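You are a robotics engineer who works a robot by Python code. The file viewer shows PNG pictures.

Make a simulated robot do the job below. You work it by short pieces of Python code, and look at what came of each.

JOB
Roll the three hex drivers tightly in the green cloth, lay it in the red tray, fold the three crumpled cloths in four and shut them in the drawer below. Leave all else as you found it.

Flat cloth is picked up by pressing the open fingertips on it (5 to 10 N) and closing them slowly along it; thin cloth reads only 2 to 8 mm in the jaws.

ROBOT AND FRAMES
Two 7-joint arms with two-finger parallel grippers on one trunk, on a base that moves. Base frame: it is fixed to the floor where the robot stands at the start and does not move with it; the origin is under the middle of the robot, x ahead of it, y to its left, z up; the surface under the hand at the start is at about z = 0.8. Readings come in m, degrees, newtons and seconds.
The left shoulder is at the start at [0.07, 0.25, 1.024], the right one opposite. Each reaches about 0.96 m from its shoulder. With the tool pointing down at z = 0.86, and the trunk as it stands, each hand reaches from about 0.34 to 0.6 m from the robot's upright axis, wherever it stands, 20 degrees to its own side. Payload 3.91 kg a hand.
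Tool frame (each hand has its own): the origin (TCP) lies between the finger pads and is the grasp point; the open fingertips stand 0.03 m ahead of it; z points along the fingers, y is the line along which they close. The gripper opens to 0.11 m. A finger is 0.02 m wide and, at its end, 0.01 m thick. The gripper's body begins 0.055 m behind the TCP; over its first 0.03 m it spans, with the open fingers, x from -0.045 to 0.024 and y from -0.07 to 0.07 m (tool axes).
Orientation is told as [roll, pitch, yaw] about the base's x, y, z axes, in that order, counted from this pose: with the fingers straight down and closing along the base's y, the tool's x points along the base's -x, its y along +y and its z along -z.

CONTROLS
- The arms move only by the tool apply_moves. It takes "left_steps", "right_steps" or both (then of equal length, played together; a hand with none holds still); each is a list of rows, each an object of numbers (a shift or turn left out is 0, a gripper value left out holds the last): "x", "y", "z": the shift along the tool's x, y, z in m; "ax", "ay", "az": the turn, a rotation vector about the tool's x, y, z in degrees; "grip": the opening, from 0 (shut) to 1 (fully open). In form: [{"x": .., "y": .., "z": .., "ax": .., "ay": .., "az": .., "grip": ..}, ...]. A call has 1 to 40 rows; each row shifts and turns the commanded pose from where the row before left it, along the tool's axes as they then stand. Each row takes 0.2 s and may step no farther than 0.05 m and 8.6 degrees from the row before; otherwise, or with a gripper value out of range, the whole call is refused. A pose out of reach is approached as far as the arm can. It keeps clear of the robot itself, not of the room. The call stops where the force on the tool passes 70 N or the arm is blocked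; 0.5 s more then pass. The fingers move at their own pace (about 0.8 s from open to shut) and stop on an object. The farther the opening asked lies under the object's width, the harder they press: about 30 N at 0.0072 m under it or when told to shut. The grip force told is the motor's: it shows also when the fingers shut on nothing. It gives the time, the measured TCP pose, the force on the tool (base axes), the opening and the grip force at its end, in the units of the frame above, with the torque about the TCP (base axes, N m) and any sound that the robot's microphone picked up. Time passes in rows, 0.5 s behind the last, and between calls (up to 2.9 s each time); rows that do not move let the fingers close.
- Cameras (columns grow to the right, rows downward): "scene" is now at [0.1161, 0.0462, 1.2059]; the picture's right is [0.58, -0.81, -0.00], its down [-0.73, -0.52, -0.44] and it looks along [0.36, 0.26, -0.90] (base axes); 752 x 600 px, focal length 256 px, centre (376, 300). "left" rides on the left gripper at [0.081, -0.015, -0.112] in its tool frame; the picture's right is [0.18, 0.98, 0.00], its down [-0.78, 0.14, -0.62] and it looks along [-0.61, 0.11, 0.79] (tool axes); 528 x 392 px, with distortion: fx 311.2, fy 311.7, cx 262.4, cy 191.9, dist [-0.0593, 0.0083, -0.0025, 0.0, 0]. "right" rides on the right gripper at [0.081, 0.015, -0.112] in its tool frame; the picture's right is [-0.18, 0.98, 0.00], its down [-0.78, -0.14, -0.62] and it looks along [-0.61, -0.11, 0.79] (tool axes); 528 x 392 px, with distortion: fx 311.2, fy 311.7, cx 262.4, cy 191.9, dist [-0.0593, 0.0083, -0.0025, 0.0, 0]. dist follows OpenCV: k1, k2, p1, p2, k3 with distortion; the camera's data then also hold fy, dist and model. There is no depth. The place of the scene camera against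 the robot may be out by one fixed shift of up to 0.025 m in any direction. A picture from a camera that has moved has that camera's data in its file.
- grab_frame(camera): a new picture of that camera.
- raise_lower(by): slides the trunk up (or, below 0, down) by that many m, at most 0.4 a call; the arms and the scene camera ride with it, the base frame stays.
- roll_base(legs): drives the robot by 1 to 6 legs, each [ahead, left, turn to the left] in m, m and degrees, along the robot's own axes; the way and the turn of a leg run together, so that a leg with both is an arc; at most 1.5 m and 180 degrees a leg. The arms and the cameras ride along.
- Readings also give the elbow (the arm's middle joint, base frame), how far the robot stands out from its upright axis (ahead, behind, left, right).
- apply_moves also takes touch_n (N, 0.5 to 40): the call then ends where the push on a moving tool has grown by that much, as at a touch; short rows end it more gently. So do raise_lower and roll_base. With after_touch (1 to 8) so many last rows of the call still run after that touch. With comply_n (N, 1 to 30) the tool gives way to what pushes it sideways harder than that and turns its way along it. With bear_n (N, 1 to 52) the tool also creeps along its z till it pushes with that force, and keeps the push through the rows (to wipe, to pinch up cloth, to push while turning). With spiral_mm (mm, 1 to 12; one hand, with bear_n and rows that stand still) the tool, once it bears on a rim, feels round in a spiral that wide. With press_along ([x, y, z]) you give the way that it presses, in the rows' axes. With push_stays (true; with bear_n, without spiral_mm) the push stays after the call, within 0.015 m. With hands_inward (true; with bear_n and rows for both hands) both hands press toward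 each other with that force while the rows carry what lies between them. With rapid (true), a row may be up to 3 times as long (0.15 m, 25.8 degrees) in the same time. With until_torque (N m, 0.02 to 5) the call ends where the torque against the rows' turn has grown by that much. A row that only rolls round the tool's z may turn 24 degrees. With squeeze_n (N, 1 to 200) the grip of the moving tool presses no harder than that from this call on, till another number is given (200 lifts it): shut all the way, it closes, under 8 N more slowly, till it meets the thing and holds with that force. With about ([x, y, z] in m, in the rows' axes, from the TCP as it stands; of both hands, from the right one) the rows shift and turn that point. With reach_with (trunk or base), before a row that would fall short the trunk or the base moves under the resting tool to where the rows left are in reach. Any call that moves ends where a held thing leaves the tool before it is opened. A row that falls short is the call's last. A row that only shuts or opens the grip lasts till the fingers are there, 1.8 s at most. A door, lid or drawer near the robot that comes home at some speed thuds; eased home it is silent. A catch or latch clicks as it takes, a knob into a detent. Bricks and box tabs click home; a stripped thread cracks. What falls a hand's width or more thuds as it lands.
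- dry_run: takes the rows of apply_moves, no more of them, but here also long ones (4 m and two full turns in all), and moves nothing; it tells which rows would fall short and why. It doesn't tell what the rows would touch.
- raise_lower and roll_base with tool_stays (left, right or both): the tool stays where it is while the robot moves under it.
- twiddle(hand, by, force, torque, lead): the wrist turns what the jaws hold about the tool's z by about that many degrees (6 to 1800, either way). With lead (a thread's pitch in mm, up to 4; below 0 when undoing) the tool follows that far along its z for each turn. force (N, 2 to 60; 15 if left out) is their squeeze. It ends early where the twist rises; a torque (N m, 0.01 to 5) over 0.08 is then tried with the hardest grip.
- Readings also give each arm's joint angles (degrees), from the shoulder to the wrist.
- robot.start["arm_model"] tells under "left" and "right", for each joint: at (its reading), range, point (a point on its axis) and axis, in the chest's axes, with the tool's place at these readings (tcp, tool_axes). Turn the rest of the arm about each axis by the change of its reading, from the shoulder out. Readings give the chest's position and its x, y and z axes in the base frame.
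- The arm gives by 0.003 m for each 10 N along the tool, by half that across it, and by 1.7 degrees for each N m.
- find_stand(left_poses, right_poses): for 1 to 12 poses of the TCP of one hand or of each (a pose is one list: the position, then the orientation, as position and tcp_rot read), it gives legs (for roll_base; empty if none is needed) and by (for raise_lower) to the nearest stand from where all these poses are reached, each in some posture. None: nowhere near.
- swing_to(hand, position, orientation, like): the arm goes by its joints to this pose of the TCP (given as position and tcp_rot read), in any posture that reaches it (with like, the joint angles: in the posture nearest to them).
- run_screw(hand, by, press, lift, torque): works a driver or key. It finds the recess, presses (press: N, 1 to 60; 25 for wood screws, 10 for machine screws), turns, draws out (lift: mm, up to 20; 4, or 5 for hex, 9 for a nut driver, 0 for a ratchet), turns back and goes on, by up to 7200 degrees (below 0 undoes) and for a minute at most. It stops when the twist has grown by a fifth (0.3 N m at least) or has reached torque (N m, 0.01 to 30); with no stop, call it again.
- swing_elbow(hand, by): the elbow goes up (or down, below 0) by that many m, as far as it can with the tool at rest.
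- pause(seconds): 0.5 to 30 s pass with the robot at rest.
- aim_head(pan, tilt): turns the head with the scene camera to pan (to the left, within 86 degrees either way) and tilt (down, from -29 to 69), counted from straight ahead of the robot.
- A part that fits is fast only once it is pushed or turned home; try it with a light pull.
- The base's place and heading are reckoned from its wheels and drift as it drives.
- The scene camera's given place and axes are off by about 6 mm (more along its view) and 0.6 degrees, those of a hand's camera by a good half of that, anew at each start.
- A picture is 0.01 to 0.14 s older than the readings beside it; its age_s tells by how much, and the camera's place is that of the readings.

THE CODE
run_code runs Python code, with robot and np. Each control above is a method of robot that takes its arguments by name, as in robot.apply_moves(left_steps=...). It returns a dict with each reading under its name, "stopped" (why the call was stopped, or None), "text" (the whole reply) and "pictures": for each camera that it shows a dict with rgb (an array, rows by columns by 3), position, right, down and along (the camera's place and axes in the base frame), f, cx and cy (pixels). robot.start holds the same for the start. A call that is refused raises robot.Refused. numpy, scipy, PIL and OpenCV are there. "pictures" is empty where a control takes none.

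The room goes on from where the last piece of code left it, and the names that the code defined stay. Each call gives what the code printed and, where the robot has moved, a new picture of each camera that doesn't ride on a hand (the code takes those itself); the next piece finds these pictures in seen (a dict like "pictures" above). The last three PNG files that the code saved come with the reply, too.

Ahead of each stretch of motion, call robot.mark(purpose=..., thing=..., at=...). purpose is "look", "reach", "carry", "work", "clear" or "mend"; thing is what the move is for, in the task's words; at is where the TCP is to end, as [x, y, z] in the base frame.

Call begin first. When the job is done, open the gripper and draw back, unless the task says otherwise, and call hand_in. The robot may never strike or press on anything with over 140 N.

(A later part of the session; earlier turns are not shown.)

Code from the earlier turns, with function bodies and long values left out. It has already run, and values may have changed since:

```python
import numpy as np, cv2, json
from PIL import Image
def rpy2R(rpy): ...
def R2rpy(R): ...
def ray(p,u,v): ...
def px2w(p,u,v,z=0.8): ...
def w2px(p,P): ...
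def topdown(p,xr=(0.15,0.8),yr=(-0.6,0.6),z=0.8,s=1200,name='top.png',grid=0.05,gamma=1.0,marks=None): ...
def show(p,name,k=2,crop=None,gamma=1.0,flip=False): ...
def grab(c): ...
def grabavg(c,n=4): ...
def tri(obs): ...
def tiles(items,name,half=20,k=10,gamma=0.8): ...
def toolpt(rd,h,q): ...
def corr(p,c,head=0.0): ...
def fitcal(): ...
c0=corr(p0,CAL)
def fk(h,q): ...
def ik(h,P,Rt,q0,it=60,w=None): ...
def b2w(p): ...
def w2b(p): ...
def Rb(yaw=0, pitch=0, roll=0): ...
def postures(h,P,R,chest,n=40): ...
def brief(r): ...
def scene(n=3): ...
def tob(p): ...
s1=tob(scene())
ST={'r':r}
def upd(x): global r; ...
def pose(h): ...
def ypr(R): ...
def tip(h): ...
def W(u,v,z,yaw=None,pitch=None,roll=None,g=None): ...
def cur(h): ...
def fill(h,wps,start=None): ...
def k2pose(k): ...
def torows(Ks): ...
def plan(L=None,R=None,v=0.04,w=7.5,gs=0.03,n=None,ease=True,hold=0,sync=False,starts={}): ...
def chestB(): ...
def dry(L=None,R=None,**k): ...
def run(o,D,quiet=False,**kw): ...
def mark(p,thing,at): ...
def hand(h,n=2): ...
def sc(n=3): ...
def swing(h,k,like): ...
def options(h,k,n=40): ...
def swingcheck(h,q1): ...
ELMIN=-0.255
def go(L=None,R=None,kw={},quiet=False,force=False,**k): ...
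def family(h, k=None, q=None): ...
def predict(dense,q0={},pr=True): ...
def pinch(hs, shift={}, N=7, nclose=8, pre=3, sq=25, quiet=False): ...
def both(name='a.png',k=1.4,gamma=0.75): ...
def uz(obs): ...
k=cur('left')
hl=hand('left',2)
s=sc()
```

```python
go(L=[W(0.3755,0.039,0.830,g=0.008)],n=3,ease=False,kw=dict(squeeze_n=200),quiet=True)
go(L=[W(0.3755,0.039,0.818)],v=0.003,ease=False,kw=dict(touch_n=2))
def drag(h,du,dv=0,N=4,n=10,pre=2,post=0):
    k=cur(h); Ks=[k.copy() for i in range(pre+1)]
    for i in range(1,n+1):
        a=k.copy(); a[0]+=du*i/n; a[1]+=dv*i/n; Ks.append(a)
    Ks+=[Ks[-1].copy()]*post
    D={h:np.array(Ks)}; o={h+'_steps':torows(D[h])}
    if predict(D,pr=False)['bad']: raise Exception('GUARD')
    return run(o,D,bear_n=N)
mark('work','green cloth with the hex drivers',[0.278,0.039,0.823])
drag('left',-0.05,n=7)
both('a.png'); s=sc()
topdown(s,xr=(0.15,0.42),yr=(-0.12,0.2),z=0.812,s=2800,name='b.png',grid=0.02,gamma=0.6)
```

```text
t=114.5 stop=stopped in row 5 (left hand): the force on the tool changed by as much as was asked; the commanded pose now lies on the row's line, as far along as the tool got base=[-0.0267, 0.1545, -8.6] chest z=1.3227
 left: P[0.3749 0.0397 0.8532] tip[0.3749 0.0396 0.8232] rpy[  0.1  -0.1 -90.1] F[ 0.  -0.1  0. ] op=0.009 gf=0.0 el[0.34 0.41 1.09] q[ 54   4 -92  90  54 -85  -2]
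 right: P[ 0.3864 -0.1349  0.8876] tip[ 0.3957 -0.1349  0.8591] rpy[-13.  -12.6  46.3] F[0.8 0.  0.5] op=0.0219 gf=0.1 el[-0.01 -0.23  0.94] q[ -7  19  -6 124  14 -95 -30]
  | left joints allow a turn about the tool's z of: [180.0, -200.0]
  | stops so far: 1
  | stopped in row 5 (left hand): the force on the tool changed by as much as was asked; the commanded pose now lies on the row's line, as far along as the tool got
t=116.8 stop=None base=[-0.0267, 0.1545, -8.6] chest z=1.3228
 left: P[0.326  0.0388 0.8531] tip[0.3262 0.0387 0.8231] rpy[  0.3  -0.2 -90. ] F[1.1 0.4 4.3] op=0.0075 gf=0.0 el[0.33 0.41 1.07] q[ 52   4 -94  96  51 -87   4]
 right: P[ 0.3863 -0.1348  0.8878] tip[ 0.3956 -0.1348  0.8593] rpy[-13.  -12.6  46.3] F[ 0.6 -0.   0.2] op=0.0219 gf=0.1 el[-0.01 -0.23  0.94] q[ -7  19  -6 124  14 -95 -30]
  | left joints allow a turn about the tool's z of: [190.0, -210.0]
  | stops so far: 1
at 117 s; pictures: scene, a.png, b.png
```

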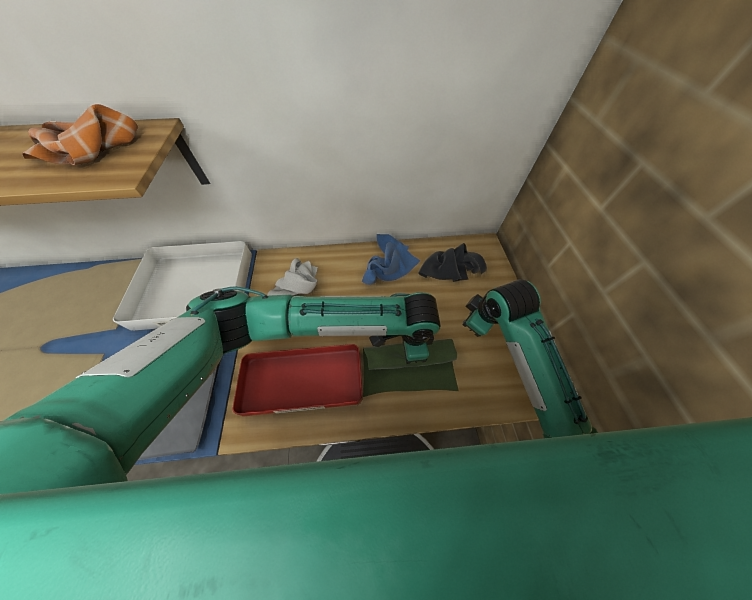

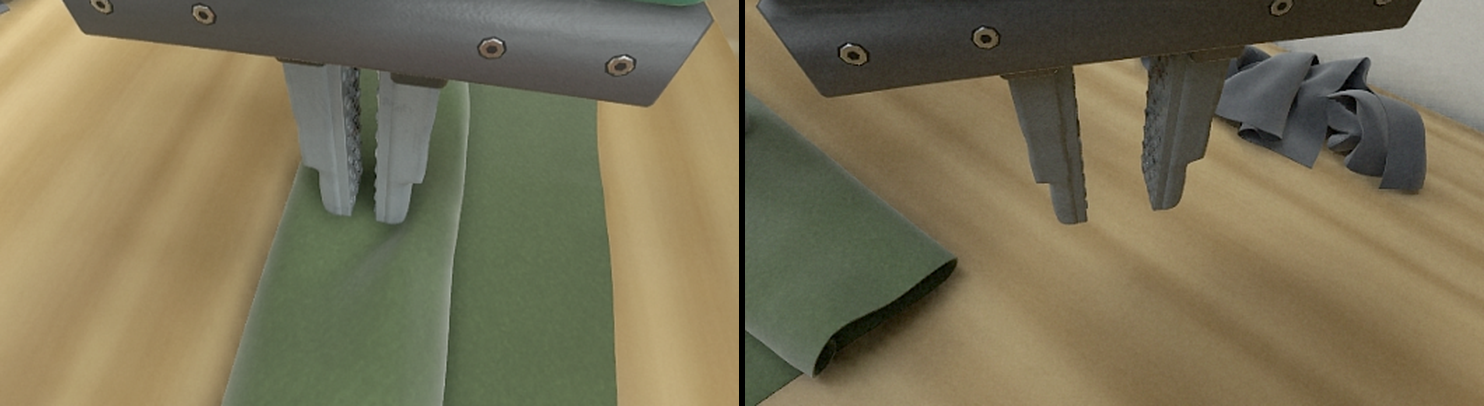

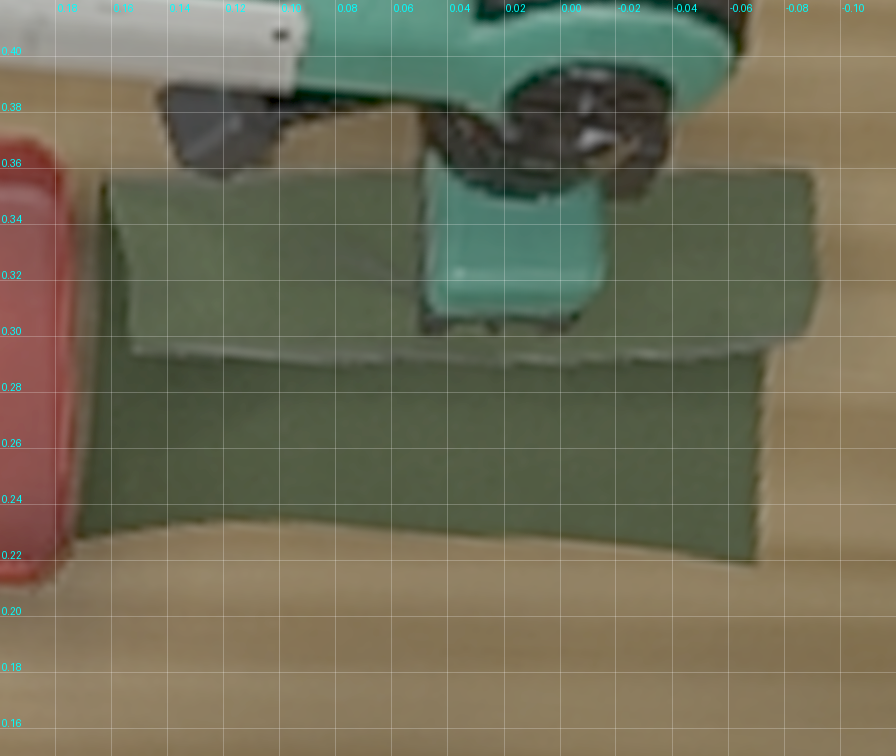

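```python
drag('left',-0.05,n=7,pre=0)
go(L=[W(0.277,0.039,0.836),W(0.322,0.039,0.838),W(0.3235,0.039,0.829)],v=0.015,quiet=True)
hl=hand('left',2)
topdown(hl,xr=(0.18,0.38),yr=(-0.1,0.17),z=0.815,s=3000,name='c.png',grid=0.01,gamma=0.7)
both('a.png'); s=sc()
topdown(s,xr=(0.15,0.42),yr=(-0.12,0.2),z=0.812,s=2800,name='b.png',grid=0.02,gamma=0.6)
```

```text
t=118.8 stop=None base=[-0.0267, 0.1545, -8.6] chest z=1.3228
 left: P[0.2762 0.0389 0.8543] tip[0.2763 0.0388 0.8243] rpy[  0.2  -0.1 -90. ] F[0.6 0.4 4.1] op=0.0075 gf=0.1 el[0.32 0.41 1.06] q[ 49   4 -96 101  48 -90  10]
 right: P[ 0.3862 -0.1348  0.8878] tip[ 0.3955 -0.1349  0.8593] rpy[-13.  -12.6  46.3] F[0.6 0.1 0.4] op=0.0219 gf=0.0 el[-0.01 -0.23  0.94] q[ -7  19  -6 124  14 -95 -30]
  | left joints allow a turn about the tool's z of: [200.0, -200.0]
  | stops so far: 1
at 120 s; pictures: scene, c.png, a.png, b.png
```

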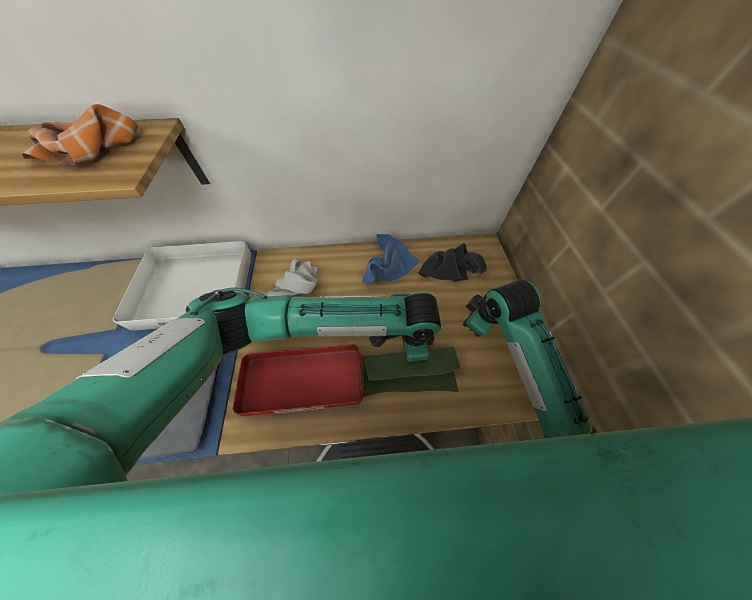

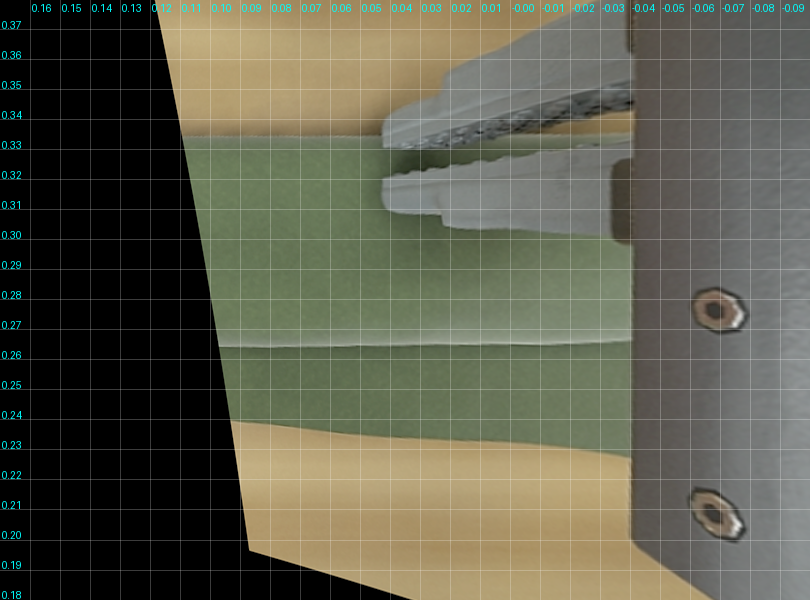

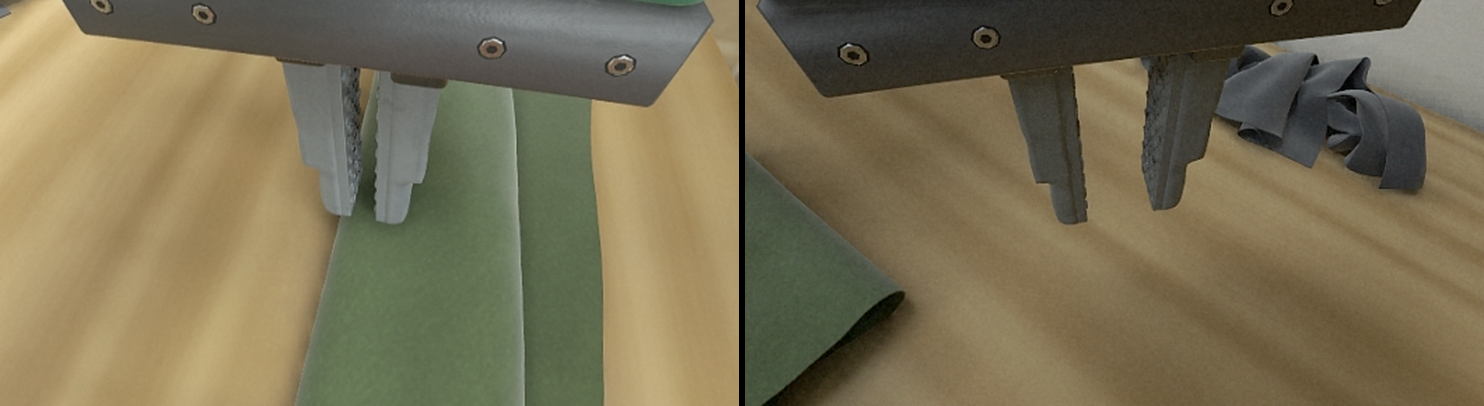

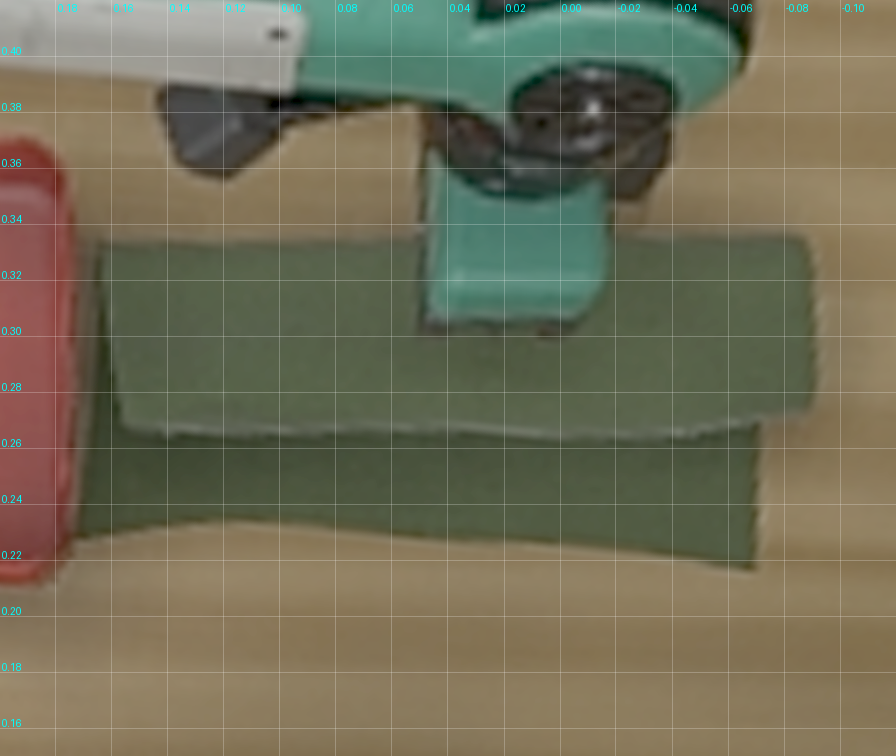

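```python
go(L=[W(0.326,0.039,0.827),W(0.326,0.039,0.819)],v=0.003,ease=False,kw=dict(touch_n=2),quiet=True)
mark('work','green cloth with the hex drivers',[0.218,0.039,0.824])
drag('left',-0.108,n=14,pre=1)
mark('reach','the green roll',[0.245,0.039,0.805])
go(L=[W(0.219,0.039,0.838),W(0.236,0.039,0.85,g=0.06),W(0.245,0.039,0.84,g=0.088)],v=0.012,gs=0.028,hold=1)
hl=hand('left',2)
topdown(hl,xr=(0.15,0.33),yr=(-0.1,0.17),z=0.815,s=3000,name='c.png',grid=0.01,gamma=0.7)
both('a.png'); s=sc()
topdown(s,xr=(0.13,0.42),yr=(-0.12,0.53),z=0.812,s=2200,name='b.png',grid=0.02,gamma=0.6)
```

```text
t=121.9 stop=stopped in row 4 (left hand): the force on the tool changed by as much as was asked; the commanded pose now lies on the row's line, as far along as the tool got base=[-0.0267, 0.1545, -8.6] chest z=1.3227
 left: P[0.3258 0.039  0.8536] tip[0.3258 0.0389 0.8236] rpy[  0.1  -0.1 -90. ] F[ 0.2 -0.2  0. ] op=0.0075 gf=0.1 el[0.33 0.41 1.07] q[ 51   4 -94  96  50 -88   3]
 right: P[ 0.3865 -0.1349  0.8877] tip[ 0.3958 -0.1349  0.8592] rpy[-13.  -12.6  46.3] F[ 0.4 -0.   0.2] op=0.0219 gf=0.0 el[-0.01 -0.23  0.94] q[ -7  19  -6 124  14 -95 -30]
  | left joints allow a turn about the tool's z of: [190.0, -200.0]
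  | stops so far: 1
  | stopped in row 4 (left hand): the force on the tool changed by as much as was asked; the commanded pose now lies on the row's line, as far along as the tool got
t=125.3 stop=None base=[-0.0267, 0.1545, -8.6] chest z=1.3228
 left: P[0.2182 0.0394 0.8555] tip[0.2184 0.0394 0.8255] rpy[  0.3   0.  -90. ] F[1.  0.5 5.9] op=0.0078 gf=0.3 el[0.3  0.4  1.04] q[ 45   3 -99 106  44 -94  16]
 right: P[ 0.3861 -0.1347  0.8877] tip[ 0.3953 -0.1348  0.8592] rpy[-13.  -12.6  46.3] F[0.6 0.1 0. ] op=0.0219 gf=0.0 el[-0.01 -0.23  0.94] q[ -7  19  -6 124  14 -95 -30]
  | left joints allow a turn about the tool's z of: [220.0, -200.0]
  | stops so far: 1
t=126.8 stop=None base=[-0.0267, 0.1545, -8.6] chest z=1.3228
 left: P[0.2448 0.0391 0.8679] tip[0.2448 0.039  0.8379] rpy[ -0.1  -0.3 -90. ] F[ 0.3 -0.1 -0.1] op=0.0885 gf=0.0 el[0.31 0.41 1.05] q[ 47   4 -96 106  46 -94  13]
 right: P[ 0.3863 -0.1349  0.8876] tip[ 0.3956 -0.1349  0.8591] rpy[-13.  -12.6  46.3] F[ 0.6 -0.1  0.1] op=0.0219 gf=0.1 el[-0.01 -0.23  0.94] q[ -7  19  -6 124  14 -95 -30]
  | left joints allow a turn about the tool's z of: [210.0, -200.0]
  | stops so far: 1
at 127 s; pictures: scene, c.png, a.png, b.png
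```

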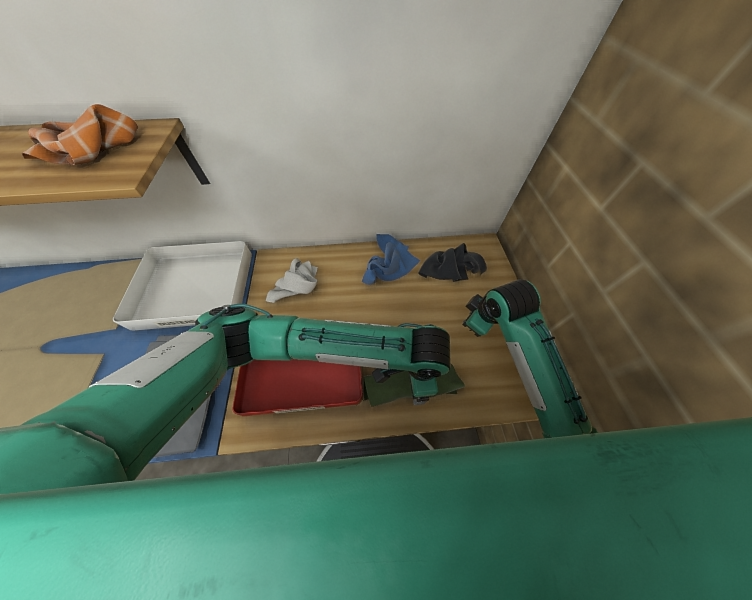

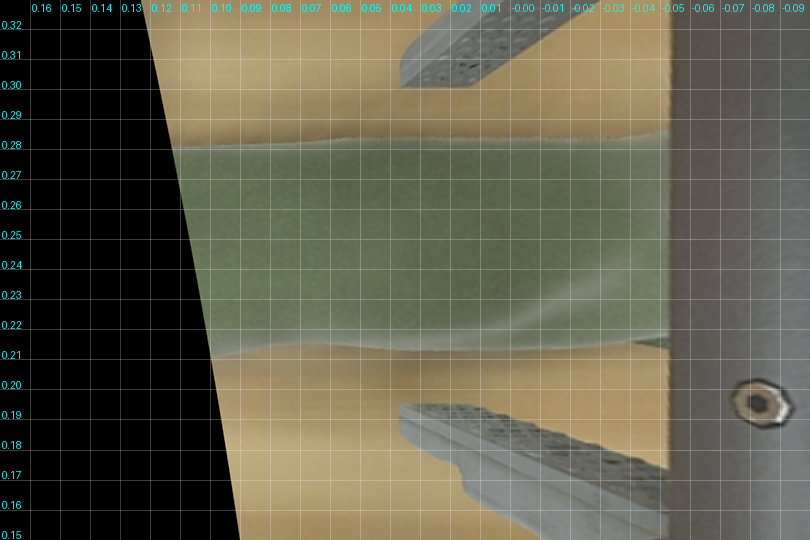

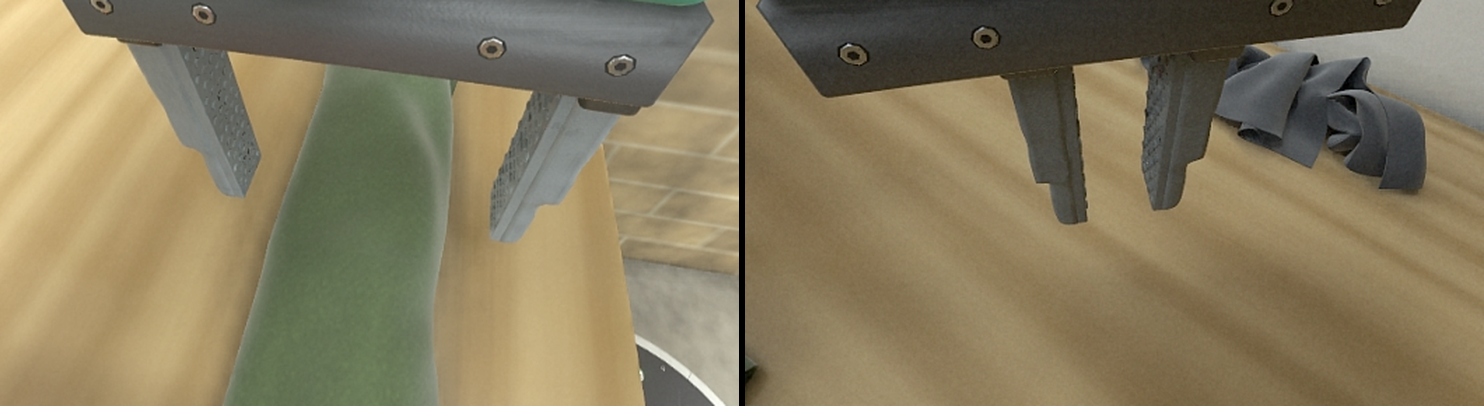

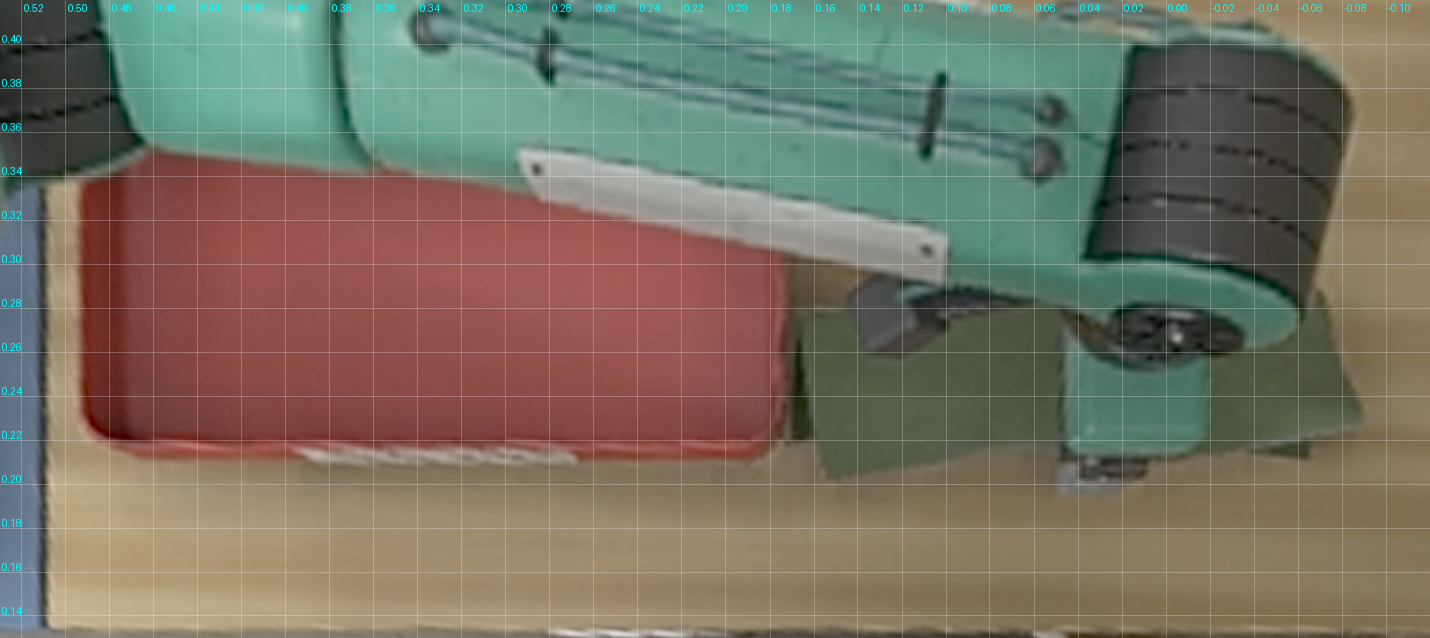

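```python
go(L=[W(0.2485,0.039,0.82),W(0.2485,0.039,0.8035)],v=0.012,quiet=True)
mark('work','the green roll',[0.2485,0.039,0.8035])
go(L=[W(0.2485,0.039,0.8035,g=0.055)],n=6,hold=4,ease=False,kw=dict(squeeze_n=16))
both('a.png')
b0=tob(c0)
for z in (0.83,0.84):
    topdown(b0,xr=(0.18,0.4),yr=(0.14,0.52),z=z,s=1800,name=f't{z}.png',grid=0.02); a=Image.open(f't{z}.png').copy()
    topdown(s1,xr=(0.18,0.4),yr=(0.14,0.52),z=z,s=1800,name=f't{z}.png',grid=0.02); b=Image.open(f't{z}.png').copy()
    O=Image.new('RGB',(a.width*2+6,a.height)); O.paste(a,(0,0)); O.paste(b,(a.width+6,0)); O.save(f't{z}.png')
```

```text
t=135.8 stop=None base=[-0.0267, 0.1545, -8.6] chest z=1.3228
 left: P[0.2483 0.0391 0.8334] tip[0.2482 0.0391 0.8034] rpy[ -0.1   0.  -90. ] F[ 0.2 -0.5 -0.1] op=0.0642 gf=13.9 el[0.3  0.41 1.04] q[ 45   4 -98 101  44 -90  11]
 right: P[ 0.3863 -0.1349  0.8876] tip[ 0.3956 -0.1349  0.8591] rpy[-13.  -12.6  46.3] F[0.6 0.1 0. ] op=0.0219 gf=0.1 el[-0.01 -0.23  0.94] q[ -7  19  -6 124  14 -95 -30]
  | left joints allow a turn about the tool's z of: [210.0, -200.0]
  | stops so far: 1
at 136 s; pictures: scene, a.png, t0.83.png, t0.84.png
```

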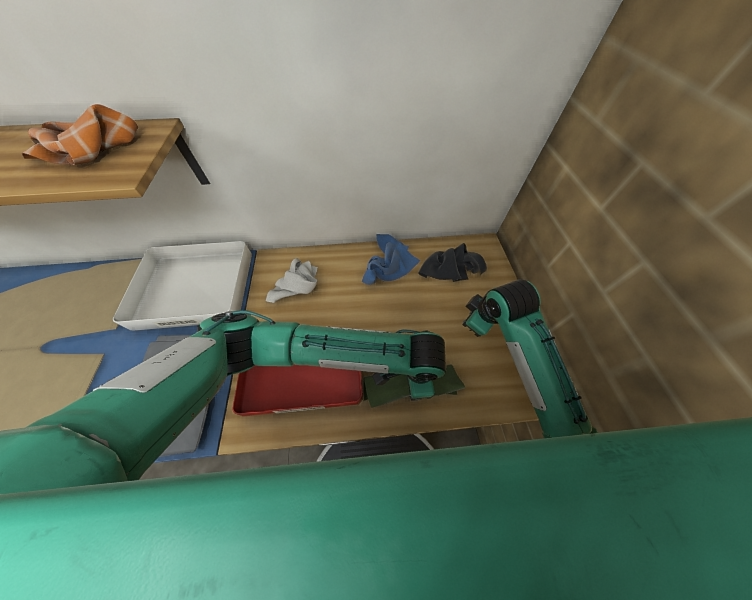

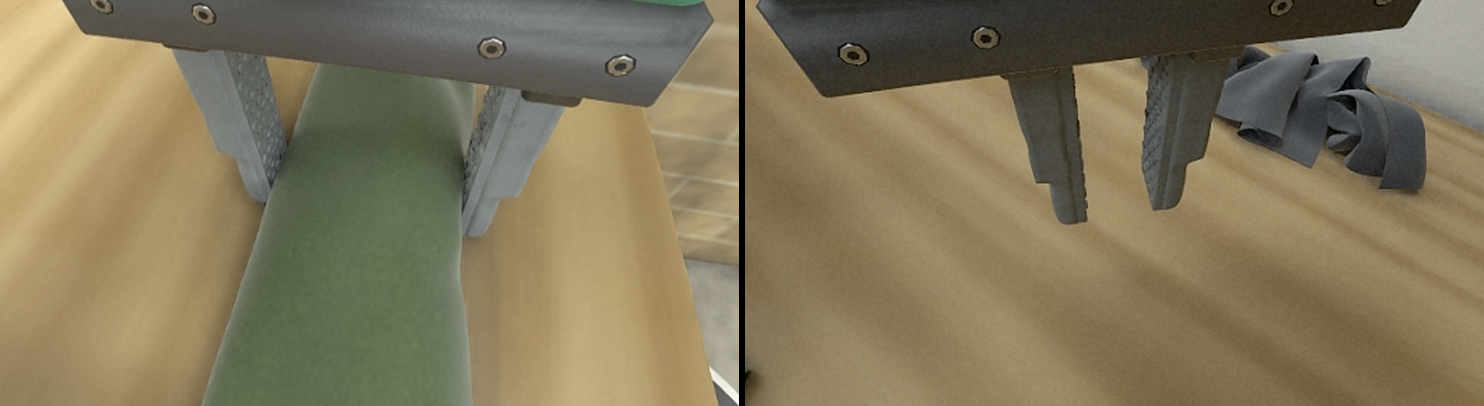

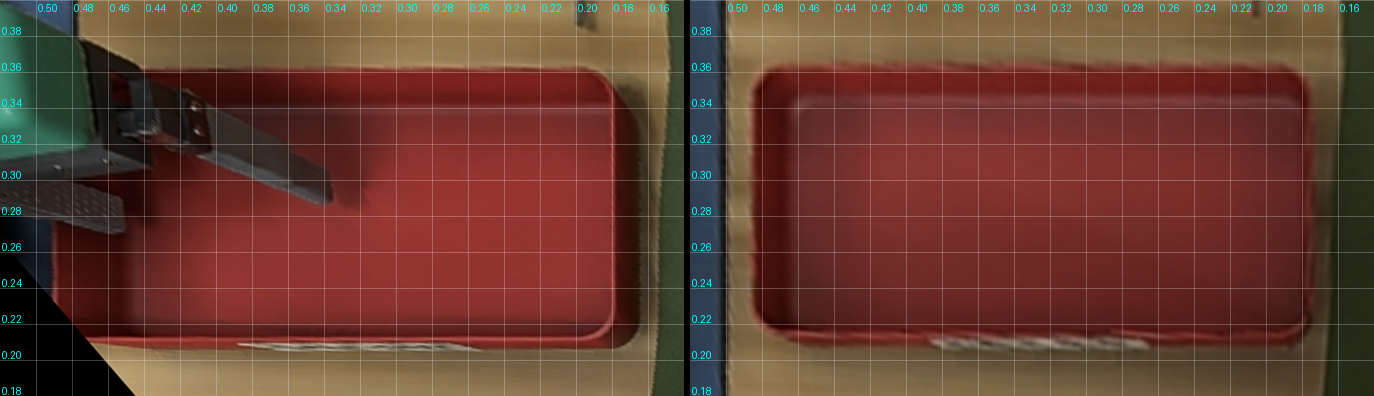

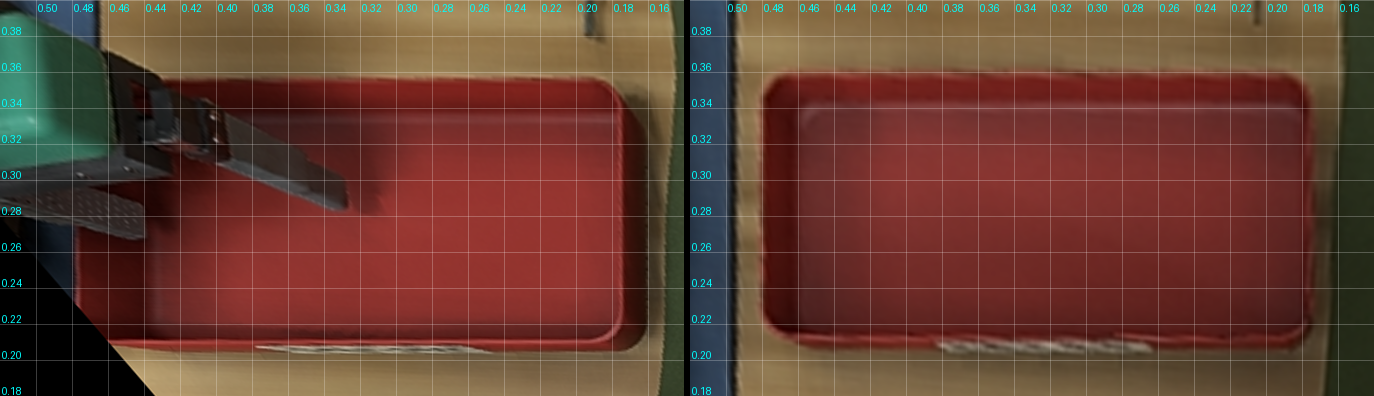

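```python
mark('carry','the green roll',[0.297,0.33,0.806])
go(L=[W(0.2485,0.037,0.85),W(0.248,0.07,0.90),W(0.245,0.25,0.91),W(0.242,0.33,0.895)],v=0.03)
both('a.png'); s=sc()
show(s,'b.png',k=5,crop=(200,300,420,450),gamma=0.6)
```

```text
t=137.1 stop=stopped in row 3 (left hand): the held thing left the tool; the commanded pose is now the measured one base=[-0.0267, 0.1545, -8.6] chest z=1.3228
 left: P[0.2486 0.0381 0.8774] tip[0.2486 0.0381 0.8474] rpy[  0.   -0.1 -90. ] F[ 0.1 -0.5  0. ] op=0.0555 gf=0.0 el[0.31 0.4  1.05] q[ 47   4 -95 106  47 -95  12]
 right: P[ 0.3863 -0.1349  0.8875] tip[ 0.3956 -0.1349  0.859 ] rpy[-13.  -12.6  46.3] F[ 0.5 -0.   0.1] op=0.0219 gf=0.1 el[-0.01 -0.23  0.94] q[ -7  19  -6 124  14 -95 -30]
  | left joints allow a turn about the tool's z of: [210.0, -190.0]
  | stops so far: 1
  | stopped in row 3 (left hand): the held thing left the tool; the commanded pose is now the measured one
at 137 s; pictures: scene, a.png, b.png
```

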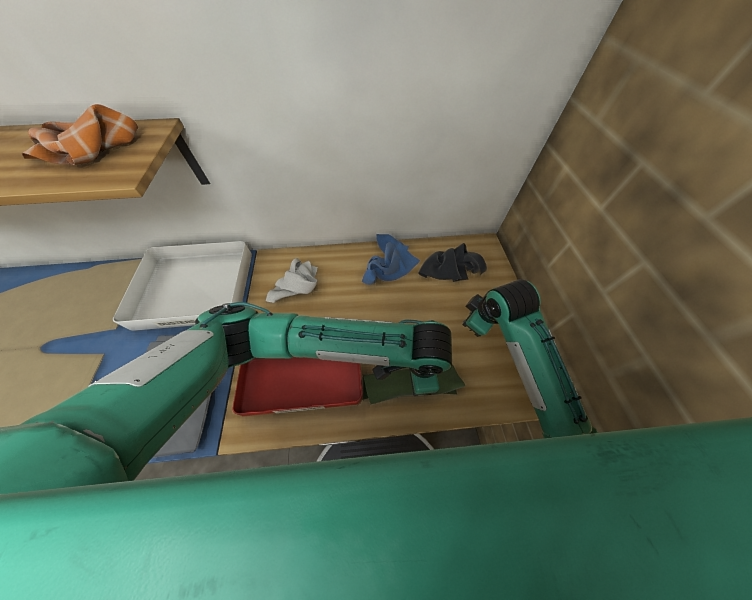

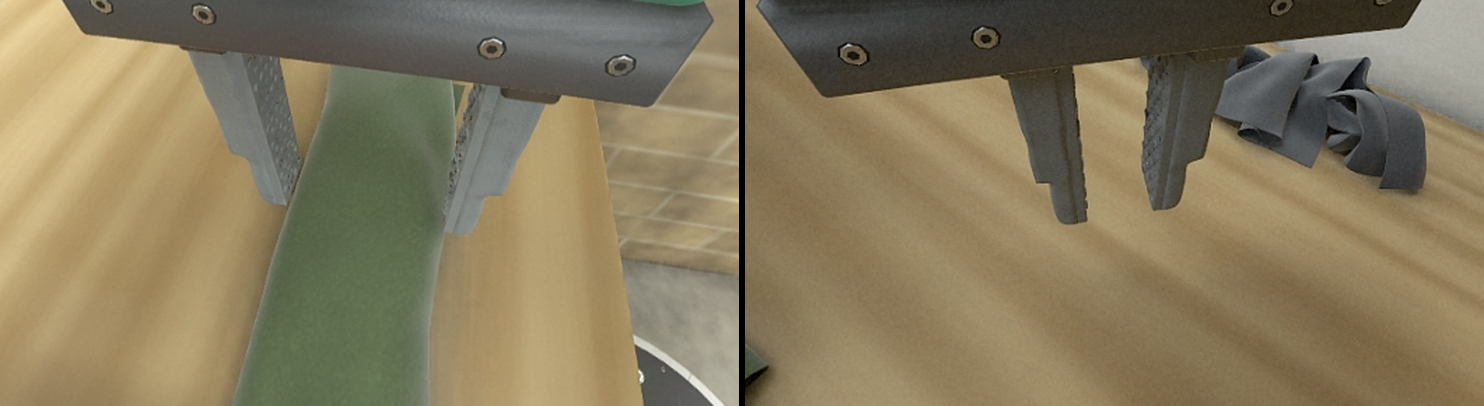

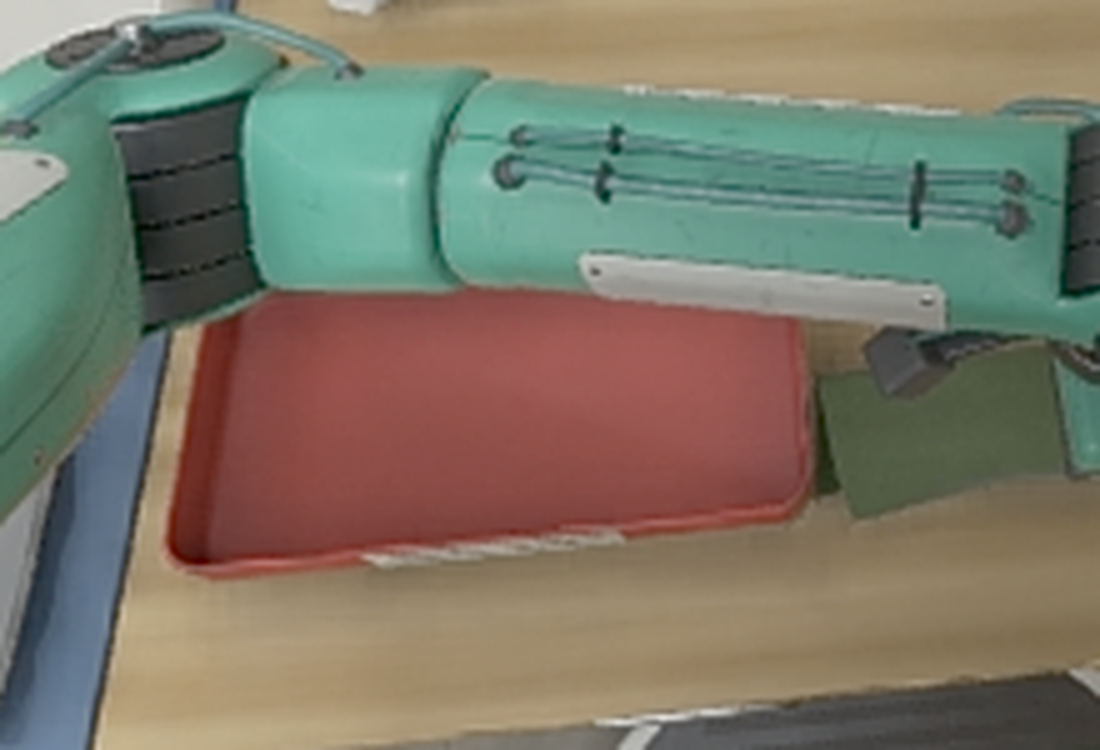

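```python
s=sc(); topdown(s,xr=(0.15,0.34),yr=(-0.12,0.2),z=0.808,s=2800,name='b.png',grid=0.02,gamma=0.6)
Lw=[W(0.247,0.09,0.858,g=0.09),W(0.243,0.147,0.835,g=0.098)]
for Rw in ([W(0.32,-0.08,0.865,65,-10,0,0.06),W(0.251,-0.064,0.835,90,0,0,0.098)],[W(0.32,-0.08,0.865,65,-10,-3,0.06),W(0.251,-0.064,0.835,90,0,-5,0.098)]):
    o,D=dry(L=Lw,R=Rw)
for q,e in family('right',[0.251,-0.064,0.803,90,0,0,0.1]): print(q.round(),e.round(3))
```

```text
8 rows: every row is in reach
 model left err 0.0001 elbow v 0.4 0.51 zmin 1.05 j6 95 end [0.3  0.51 1.06] [ 47.  20. -97. 118.  44. -91.  11.]
 model right err 0.0002 elbow v -0.28 -0.23 zmin 0.94 j6 107 end [-0.03 -0.28  0.97] [ -11.   28.  -26.  131.   20. -106.  -51.]
 GUARD ['right elbow at wall']
  shelf distance 0.244
9 rows: every row is in reach
 model left err 0.0002 elbow v 0.4 0.51 zmin 1.05 j6 95 end [0.3  0.51 1.06] [ 47.  20. -97. 118.  44. -91.  11.]
 model right err 0.0001 elbow v -0.28 -0.23 zmin 0.94 j6 111 end [-0.02 -0.28  0.96] [  -9.   27.  -30.  130.   15. -110.  -50.]
 GUARD ['right elbow at wall']
  shelf distance 0.244
[ -21.  -21.    6.  127.  -18. -101. -108.] [-0.1    0.041  0.968]
[ -22.  -16.    2.  127.  -14. -103. -102.] [-0.107  0.005  0.958]
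[ -22.  -10.   -1.  127.  -10. -104.  -95.] [-0.111 -0.033  0.95 ]
[ -22.   -4.   -4.  127.   -6. -105.  -89.] [-0.111 -0.071  0.945]
[ -21.    1.   -8.  127.   -2. -106.  -83.] [-0.108 -0.109  0.942]
[ -20.    7.  -11.  127.    2. -106.  -77.] [-0.101 -0.146  0.942]
[ -19.   12.  -15.  127.    7. -105.  -71.] [-0.091 -0.183  0.945]
[ -17.   18.  -18.  127.   11. -104.  -64.] [-0.078 -0.218  0.951]
[ -15.   23.  -22.  127.   15. -103.  -58.] [-0.062 -0.251  0.959]
[ -13.   28.  -27.  127.   18. -101.  -53.] [-0.044 -0.281  0.969]
[-10.  33. -31. 127.  22. -99. -47.] [-0.024 -0.309  0.981]
[ -6.  37. -36. 127.  25. -97. -42.] [-0.002 -0.333  0.995]
[ -2.  41. -42. 127.  27. -95. -37.] [ 0.021 -0.354  1.01 ]
[  2.  44. -48. 127.  30. -92. -33.] [ 0.043 -0.371  1.026]
[  7.  47. -54. 127.  32. -90. -28.] [ 0.066 -0.384  1.041]
[ 13.  49. -61. 127.  34. -87. -25.] [ 0.087 -0.395  1.057]
[ 18.  51. -67. 127.  35. -85. -21.] [ 0.108 -0.402  1.072]
[ 24.  52. -74. 127.  37. -83. -18.] [ 0.129 -0.408  1.087]
[ 30.  53. -81. 127.  38. -80. -15.] [ 0.148 -0.411  1.102]
[ 36.  53. -88. 127.  39. -78. -11.] [ 0.167 -0.413  1.117]
[ 42.  53. -95. 127.  40. -75.  -8.] [ 0.186 -0.412  1.132]
[  48.   53. -102.  127.   40.  -73.   -5.] [ 0.206 -0.41   1.147]
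[  54.   52. -109.  127.   41.  -70.   -2.] [ 0.225 -0.406  1.162]
[  60.   50. -115.  127.   42.  -67.    1.] [ 0.245 -0.4    1.179]
at 137 s; pictures: scene, b.png
```

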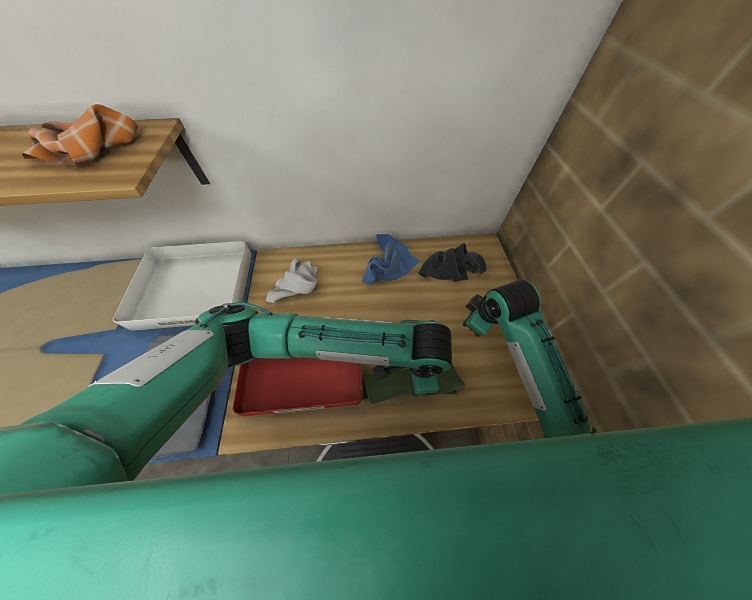

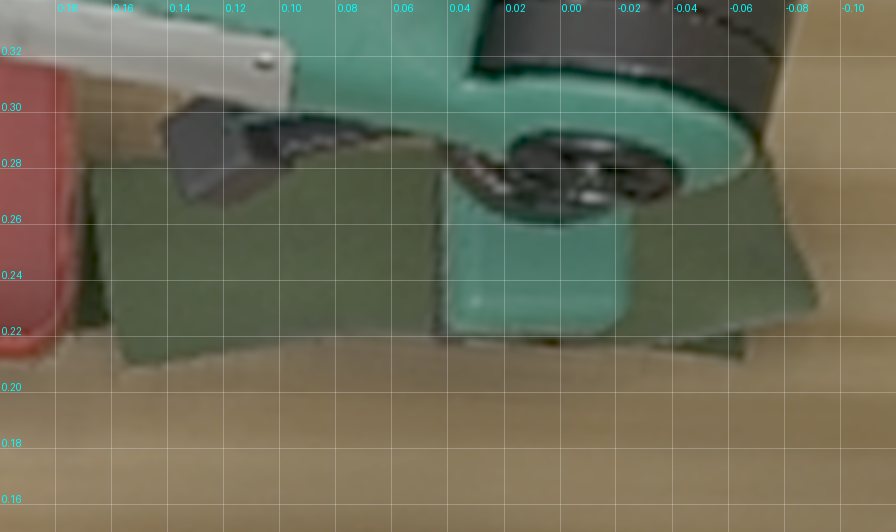

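```python
def pick_like(h,k,elv,q=None):
    f=family(h,k,q); f=[a for a in f if abs(a[0][5])<112.5 and a[1][2]<1.12] or f
    return min(f,key=lambda a:abs(a[1][1]-elv))
def swing_safe(h,k,like,pr=False):
    C,A=chestB(); q0=np.array(ST['r'][h+'_joint angles']); T=[];E=[]
    for t in np.linspace(0,1,15):
        p,R,pts,_=fk(h,q0+(np.array(like)-q0)*t); T.append(C+A@(p+0.03*R[:,2])); E.append(C+A@pts[3])
    T=np.array(T);E=np.array(E)
    print('swing: tip z min',T[:,2].min().round(3),'u',T[:,0].min().round(2),T[:,0].max().round(2),'v',T[:,1].min().round(2),T[:,1].max().round(2),'elbow v',E[:,1].min().round(2),'z',E[:,2].min().round(2))
    if E[:,1].min()<ELMIN or T[:,2].min()<min(T[0,2],T[-1,2])-0.012: raise Exception('swing guard')
    return swing(h,k,like)
mark('reach','the green roll',[0.246,0.147,0.802])
go(L=[W(0.247,0.09,0.858,g=0.09),W(0.246,0.146,0.84,g=0.098)],kw=dict(squeeze_n=200),quiet=True)
mark('reach','the green roll',[0.252,-0.062,0.802])
kk=[0.252,-0.062,0.855,90,0,0,0.022]
b=pick_like('right',kk,-0.15); print(b)
swing_safe('right',kk,b[0])
go(R=[W(0.252,-0.062,0.838,g=0.098)],gs=0.028,hold=1,quiet=True)
hl=hand('left'); hr=hand('right')
topdown(hl,xr=(0.17,0.33),yr=(0.06,0.21),z=0.808,s=4000,name='a.png',grid=0.01,gamma=0.7)
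topdown(hr,xr=(0.17,0.33),yr=(-0.12,0.03),z=0.808,s=4000,name='b.png',grid=0.01,gamma=0.6)
both('c.png')
```

```text
(array([ -12.34192824,   22.84300557,  -21.68684452,  133.19354387,
         17.03757441, -111.77454233,  -56.57797573]), array([-0.04386568, -0.25025846,  0.95547321]))
swing: tip z min 0.854 u 0.25 0.39 v -0.14 -0.06 elbow v -0.25 z 0.94
t=139.6 stop=None base=[-0.0267, 0.1545, -8.6] chest z=1.3226
 left: P[0.2466 0.1464 0.8702] tip[0.2465 0.1463 0.8402] rpy[ -0.2  -0.1 -90. ] F[ 0.3 -0.4 -0.1] op=0.0972 gf=0.2 el[0.3  0.51 1.06] q[ 47  20 -96 119  45 -92  10]
 right: P[ 0.2522 -0.0624  0.8854] tip[ 0.2522 -0.0625  0.8554] rpy[ 0.   0.2 90.1] F[ 0.4  0.1 -0.1] op=0.0219 gf=0.0 el[-0.04 -0.26  0.96] q[ -12   25  -23  134   18 -111  -55]
  | stops so far: 1
at 141 s; pictures: scene, a.png, b.png, c.png
```

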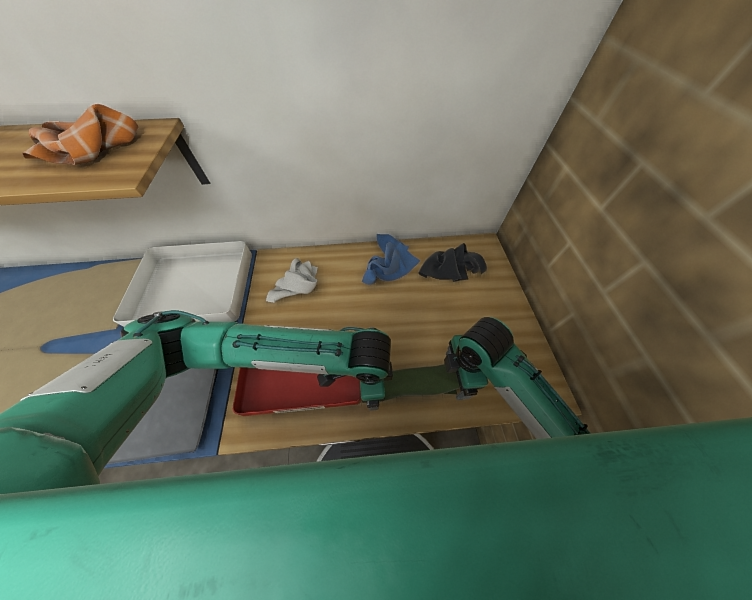

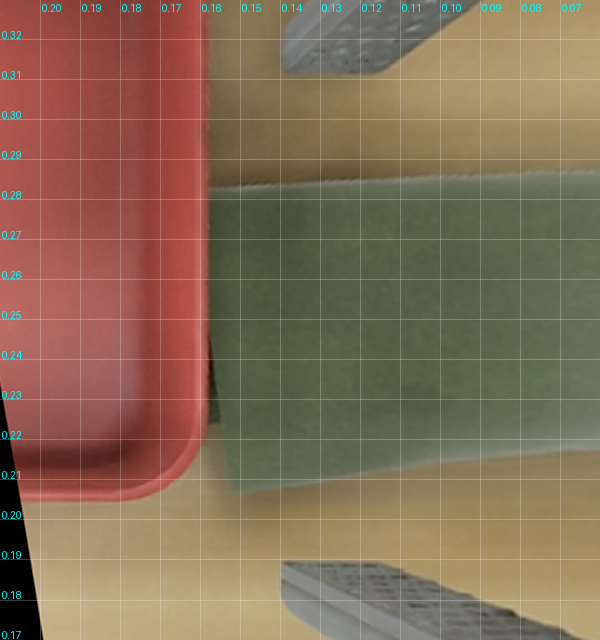

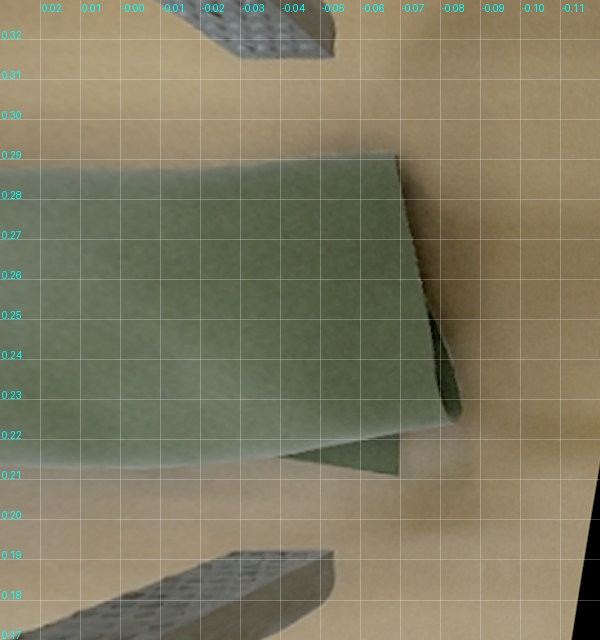

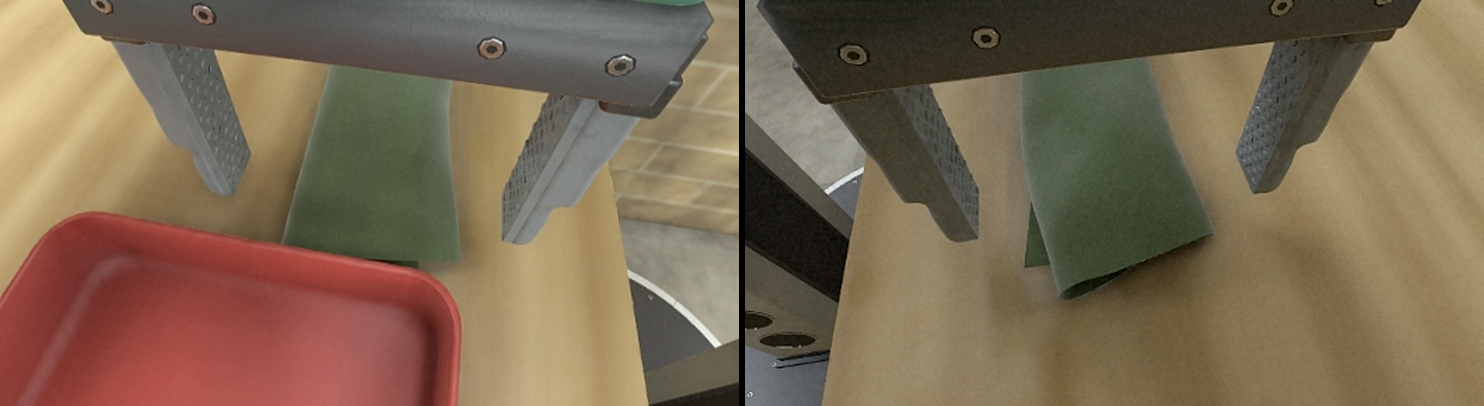

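```python
mark('reach','the green roll',[0.275,0.118,0.807])
go(L=[W(0.276,0.12,0.842,-90,4,0,0.035),W(0.281,0.118,0.826,-90,5,0,0.027)],R=[W(0.231,-0.053,0.838,90,-5,0,0.055),W(0.227,-0.052,0.826,90,-6,0,0.046)],v=0.015,gs=0.022,hold=1)
go(L=[W(0.2795,0.118,0.803)],R=[W(0.2275,-0.052,0.802)],v=0.004,ease=False,kw=dict(touch_n=3))
both('a.png')
```

```text
model left err 0.0002 elbow v 0.49 0.51 zmin 1.06 j6 92 end [0.31 0.49 1.06] [ 48.  16. -93. 108.  52. -89.   3.]
 model right err 0.0002 elbow v -0.27 -0.26 zmin 0.96 j6 109 end [-0.09 -0.27  0.97] [-19.  26. -27. 134.  10. -99. -53.]
 GUARD ['right elbow at wall']
  shelf distance 0.238
Traceback (most recent call last):
  File "code49", line 3, in <module>
    go(L=[W(0.276,0.12,0.842,-90,4,0,0.035),W(0.281,0.118,0.826,-90,5,0,0.027)],R=[W(0.231,-0.053,0.838,90,-5,0,0.055),W(0.227,-0.052,0.826,90,-6,0,0.046)],v=0.015,gs=0.022,hold=1)
    ~~^^^^^^^^^^^^^^^^^^^^^^^^^^^^^^^^^^^^^^^^^^^^^^^^^^^^^^^^^^^^^^^^^^^^^^^^^^^^^^^^^^^^^^^^^^^^^^^^^^^^^^^^^^^^^^^^^^^^^^^^^^^^^^^^^^^^^^^^^^^^^^^^^^^^^^^^^^^^^^^^^^^^^^^^^^^^^^
  File "code16", line 24, in go
    if predict(D,pr=False)['bad']: predict(D); raise Exception('GUARD')
                                               ^^^^^^^^^^^^^^^^^^^^^^^^
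Exception: GUARD
at 141 s; pictures: scene
```

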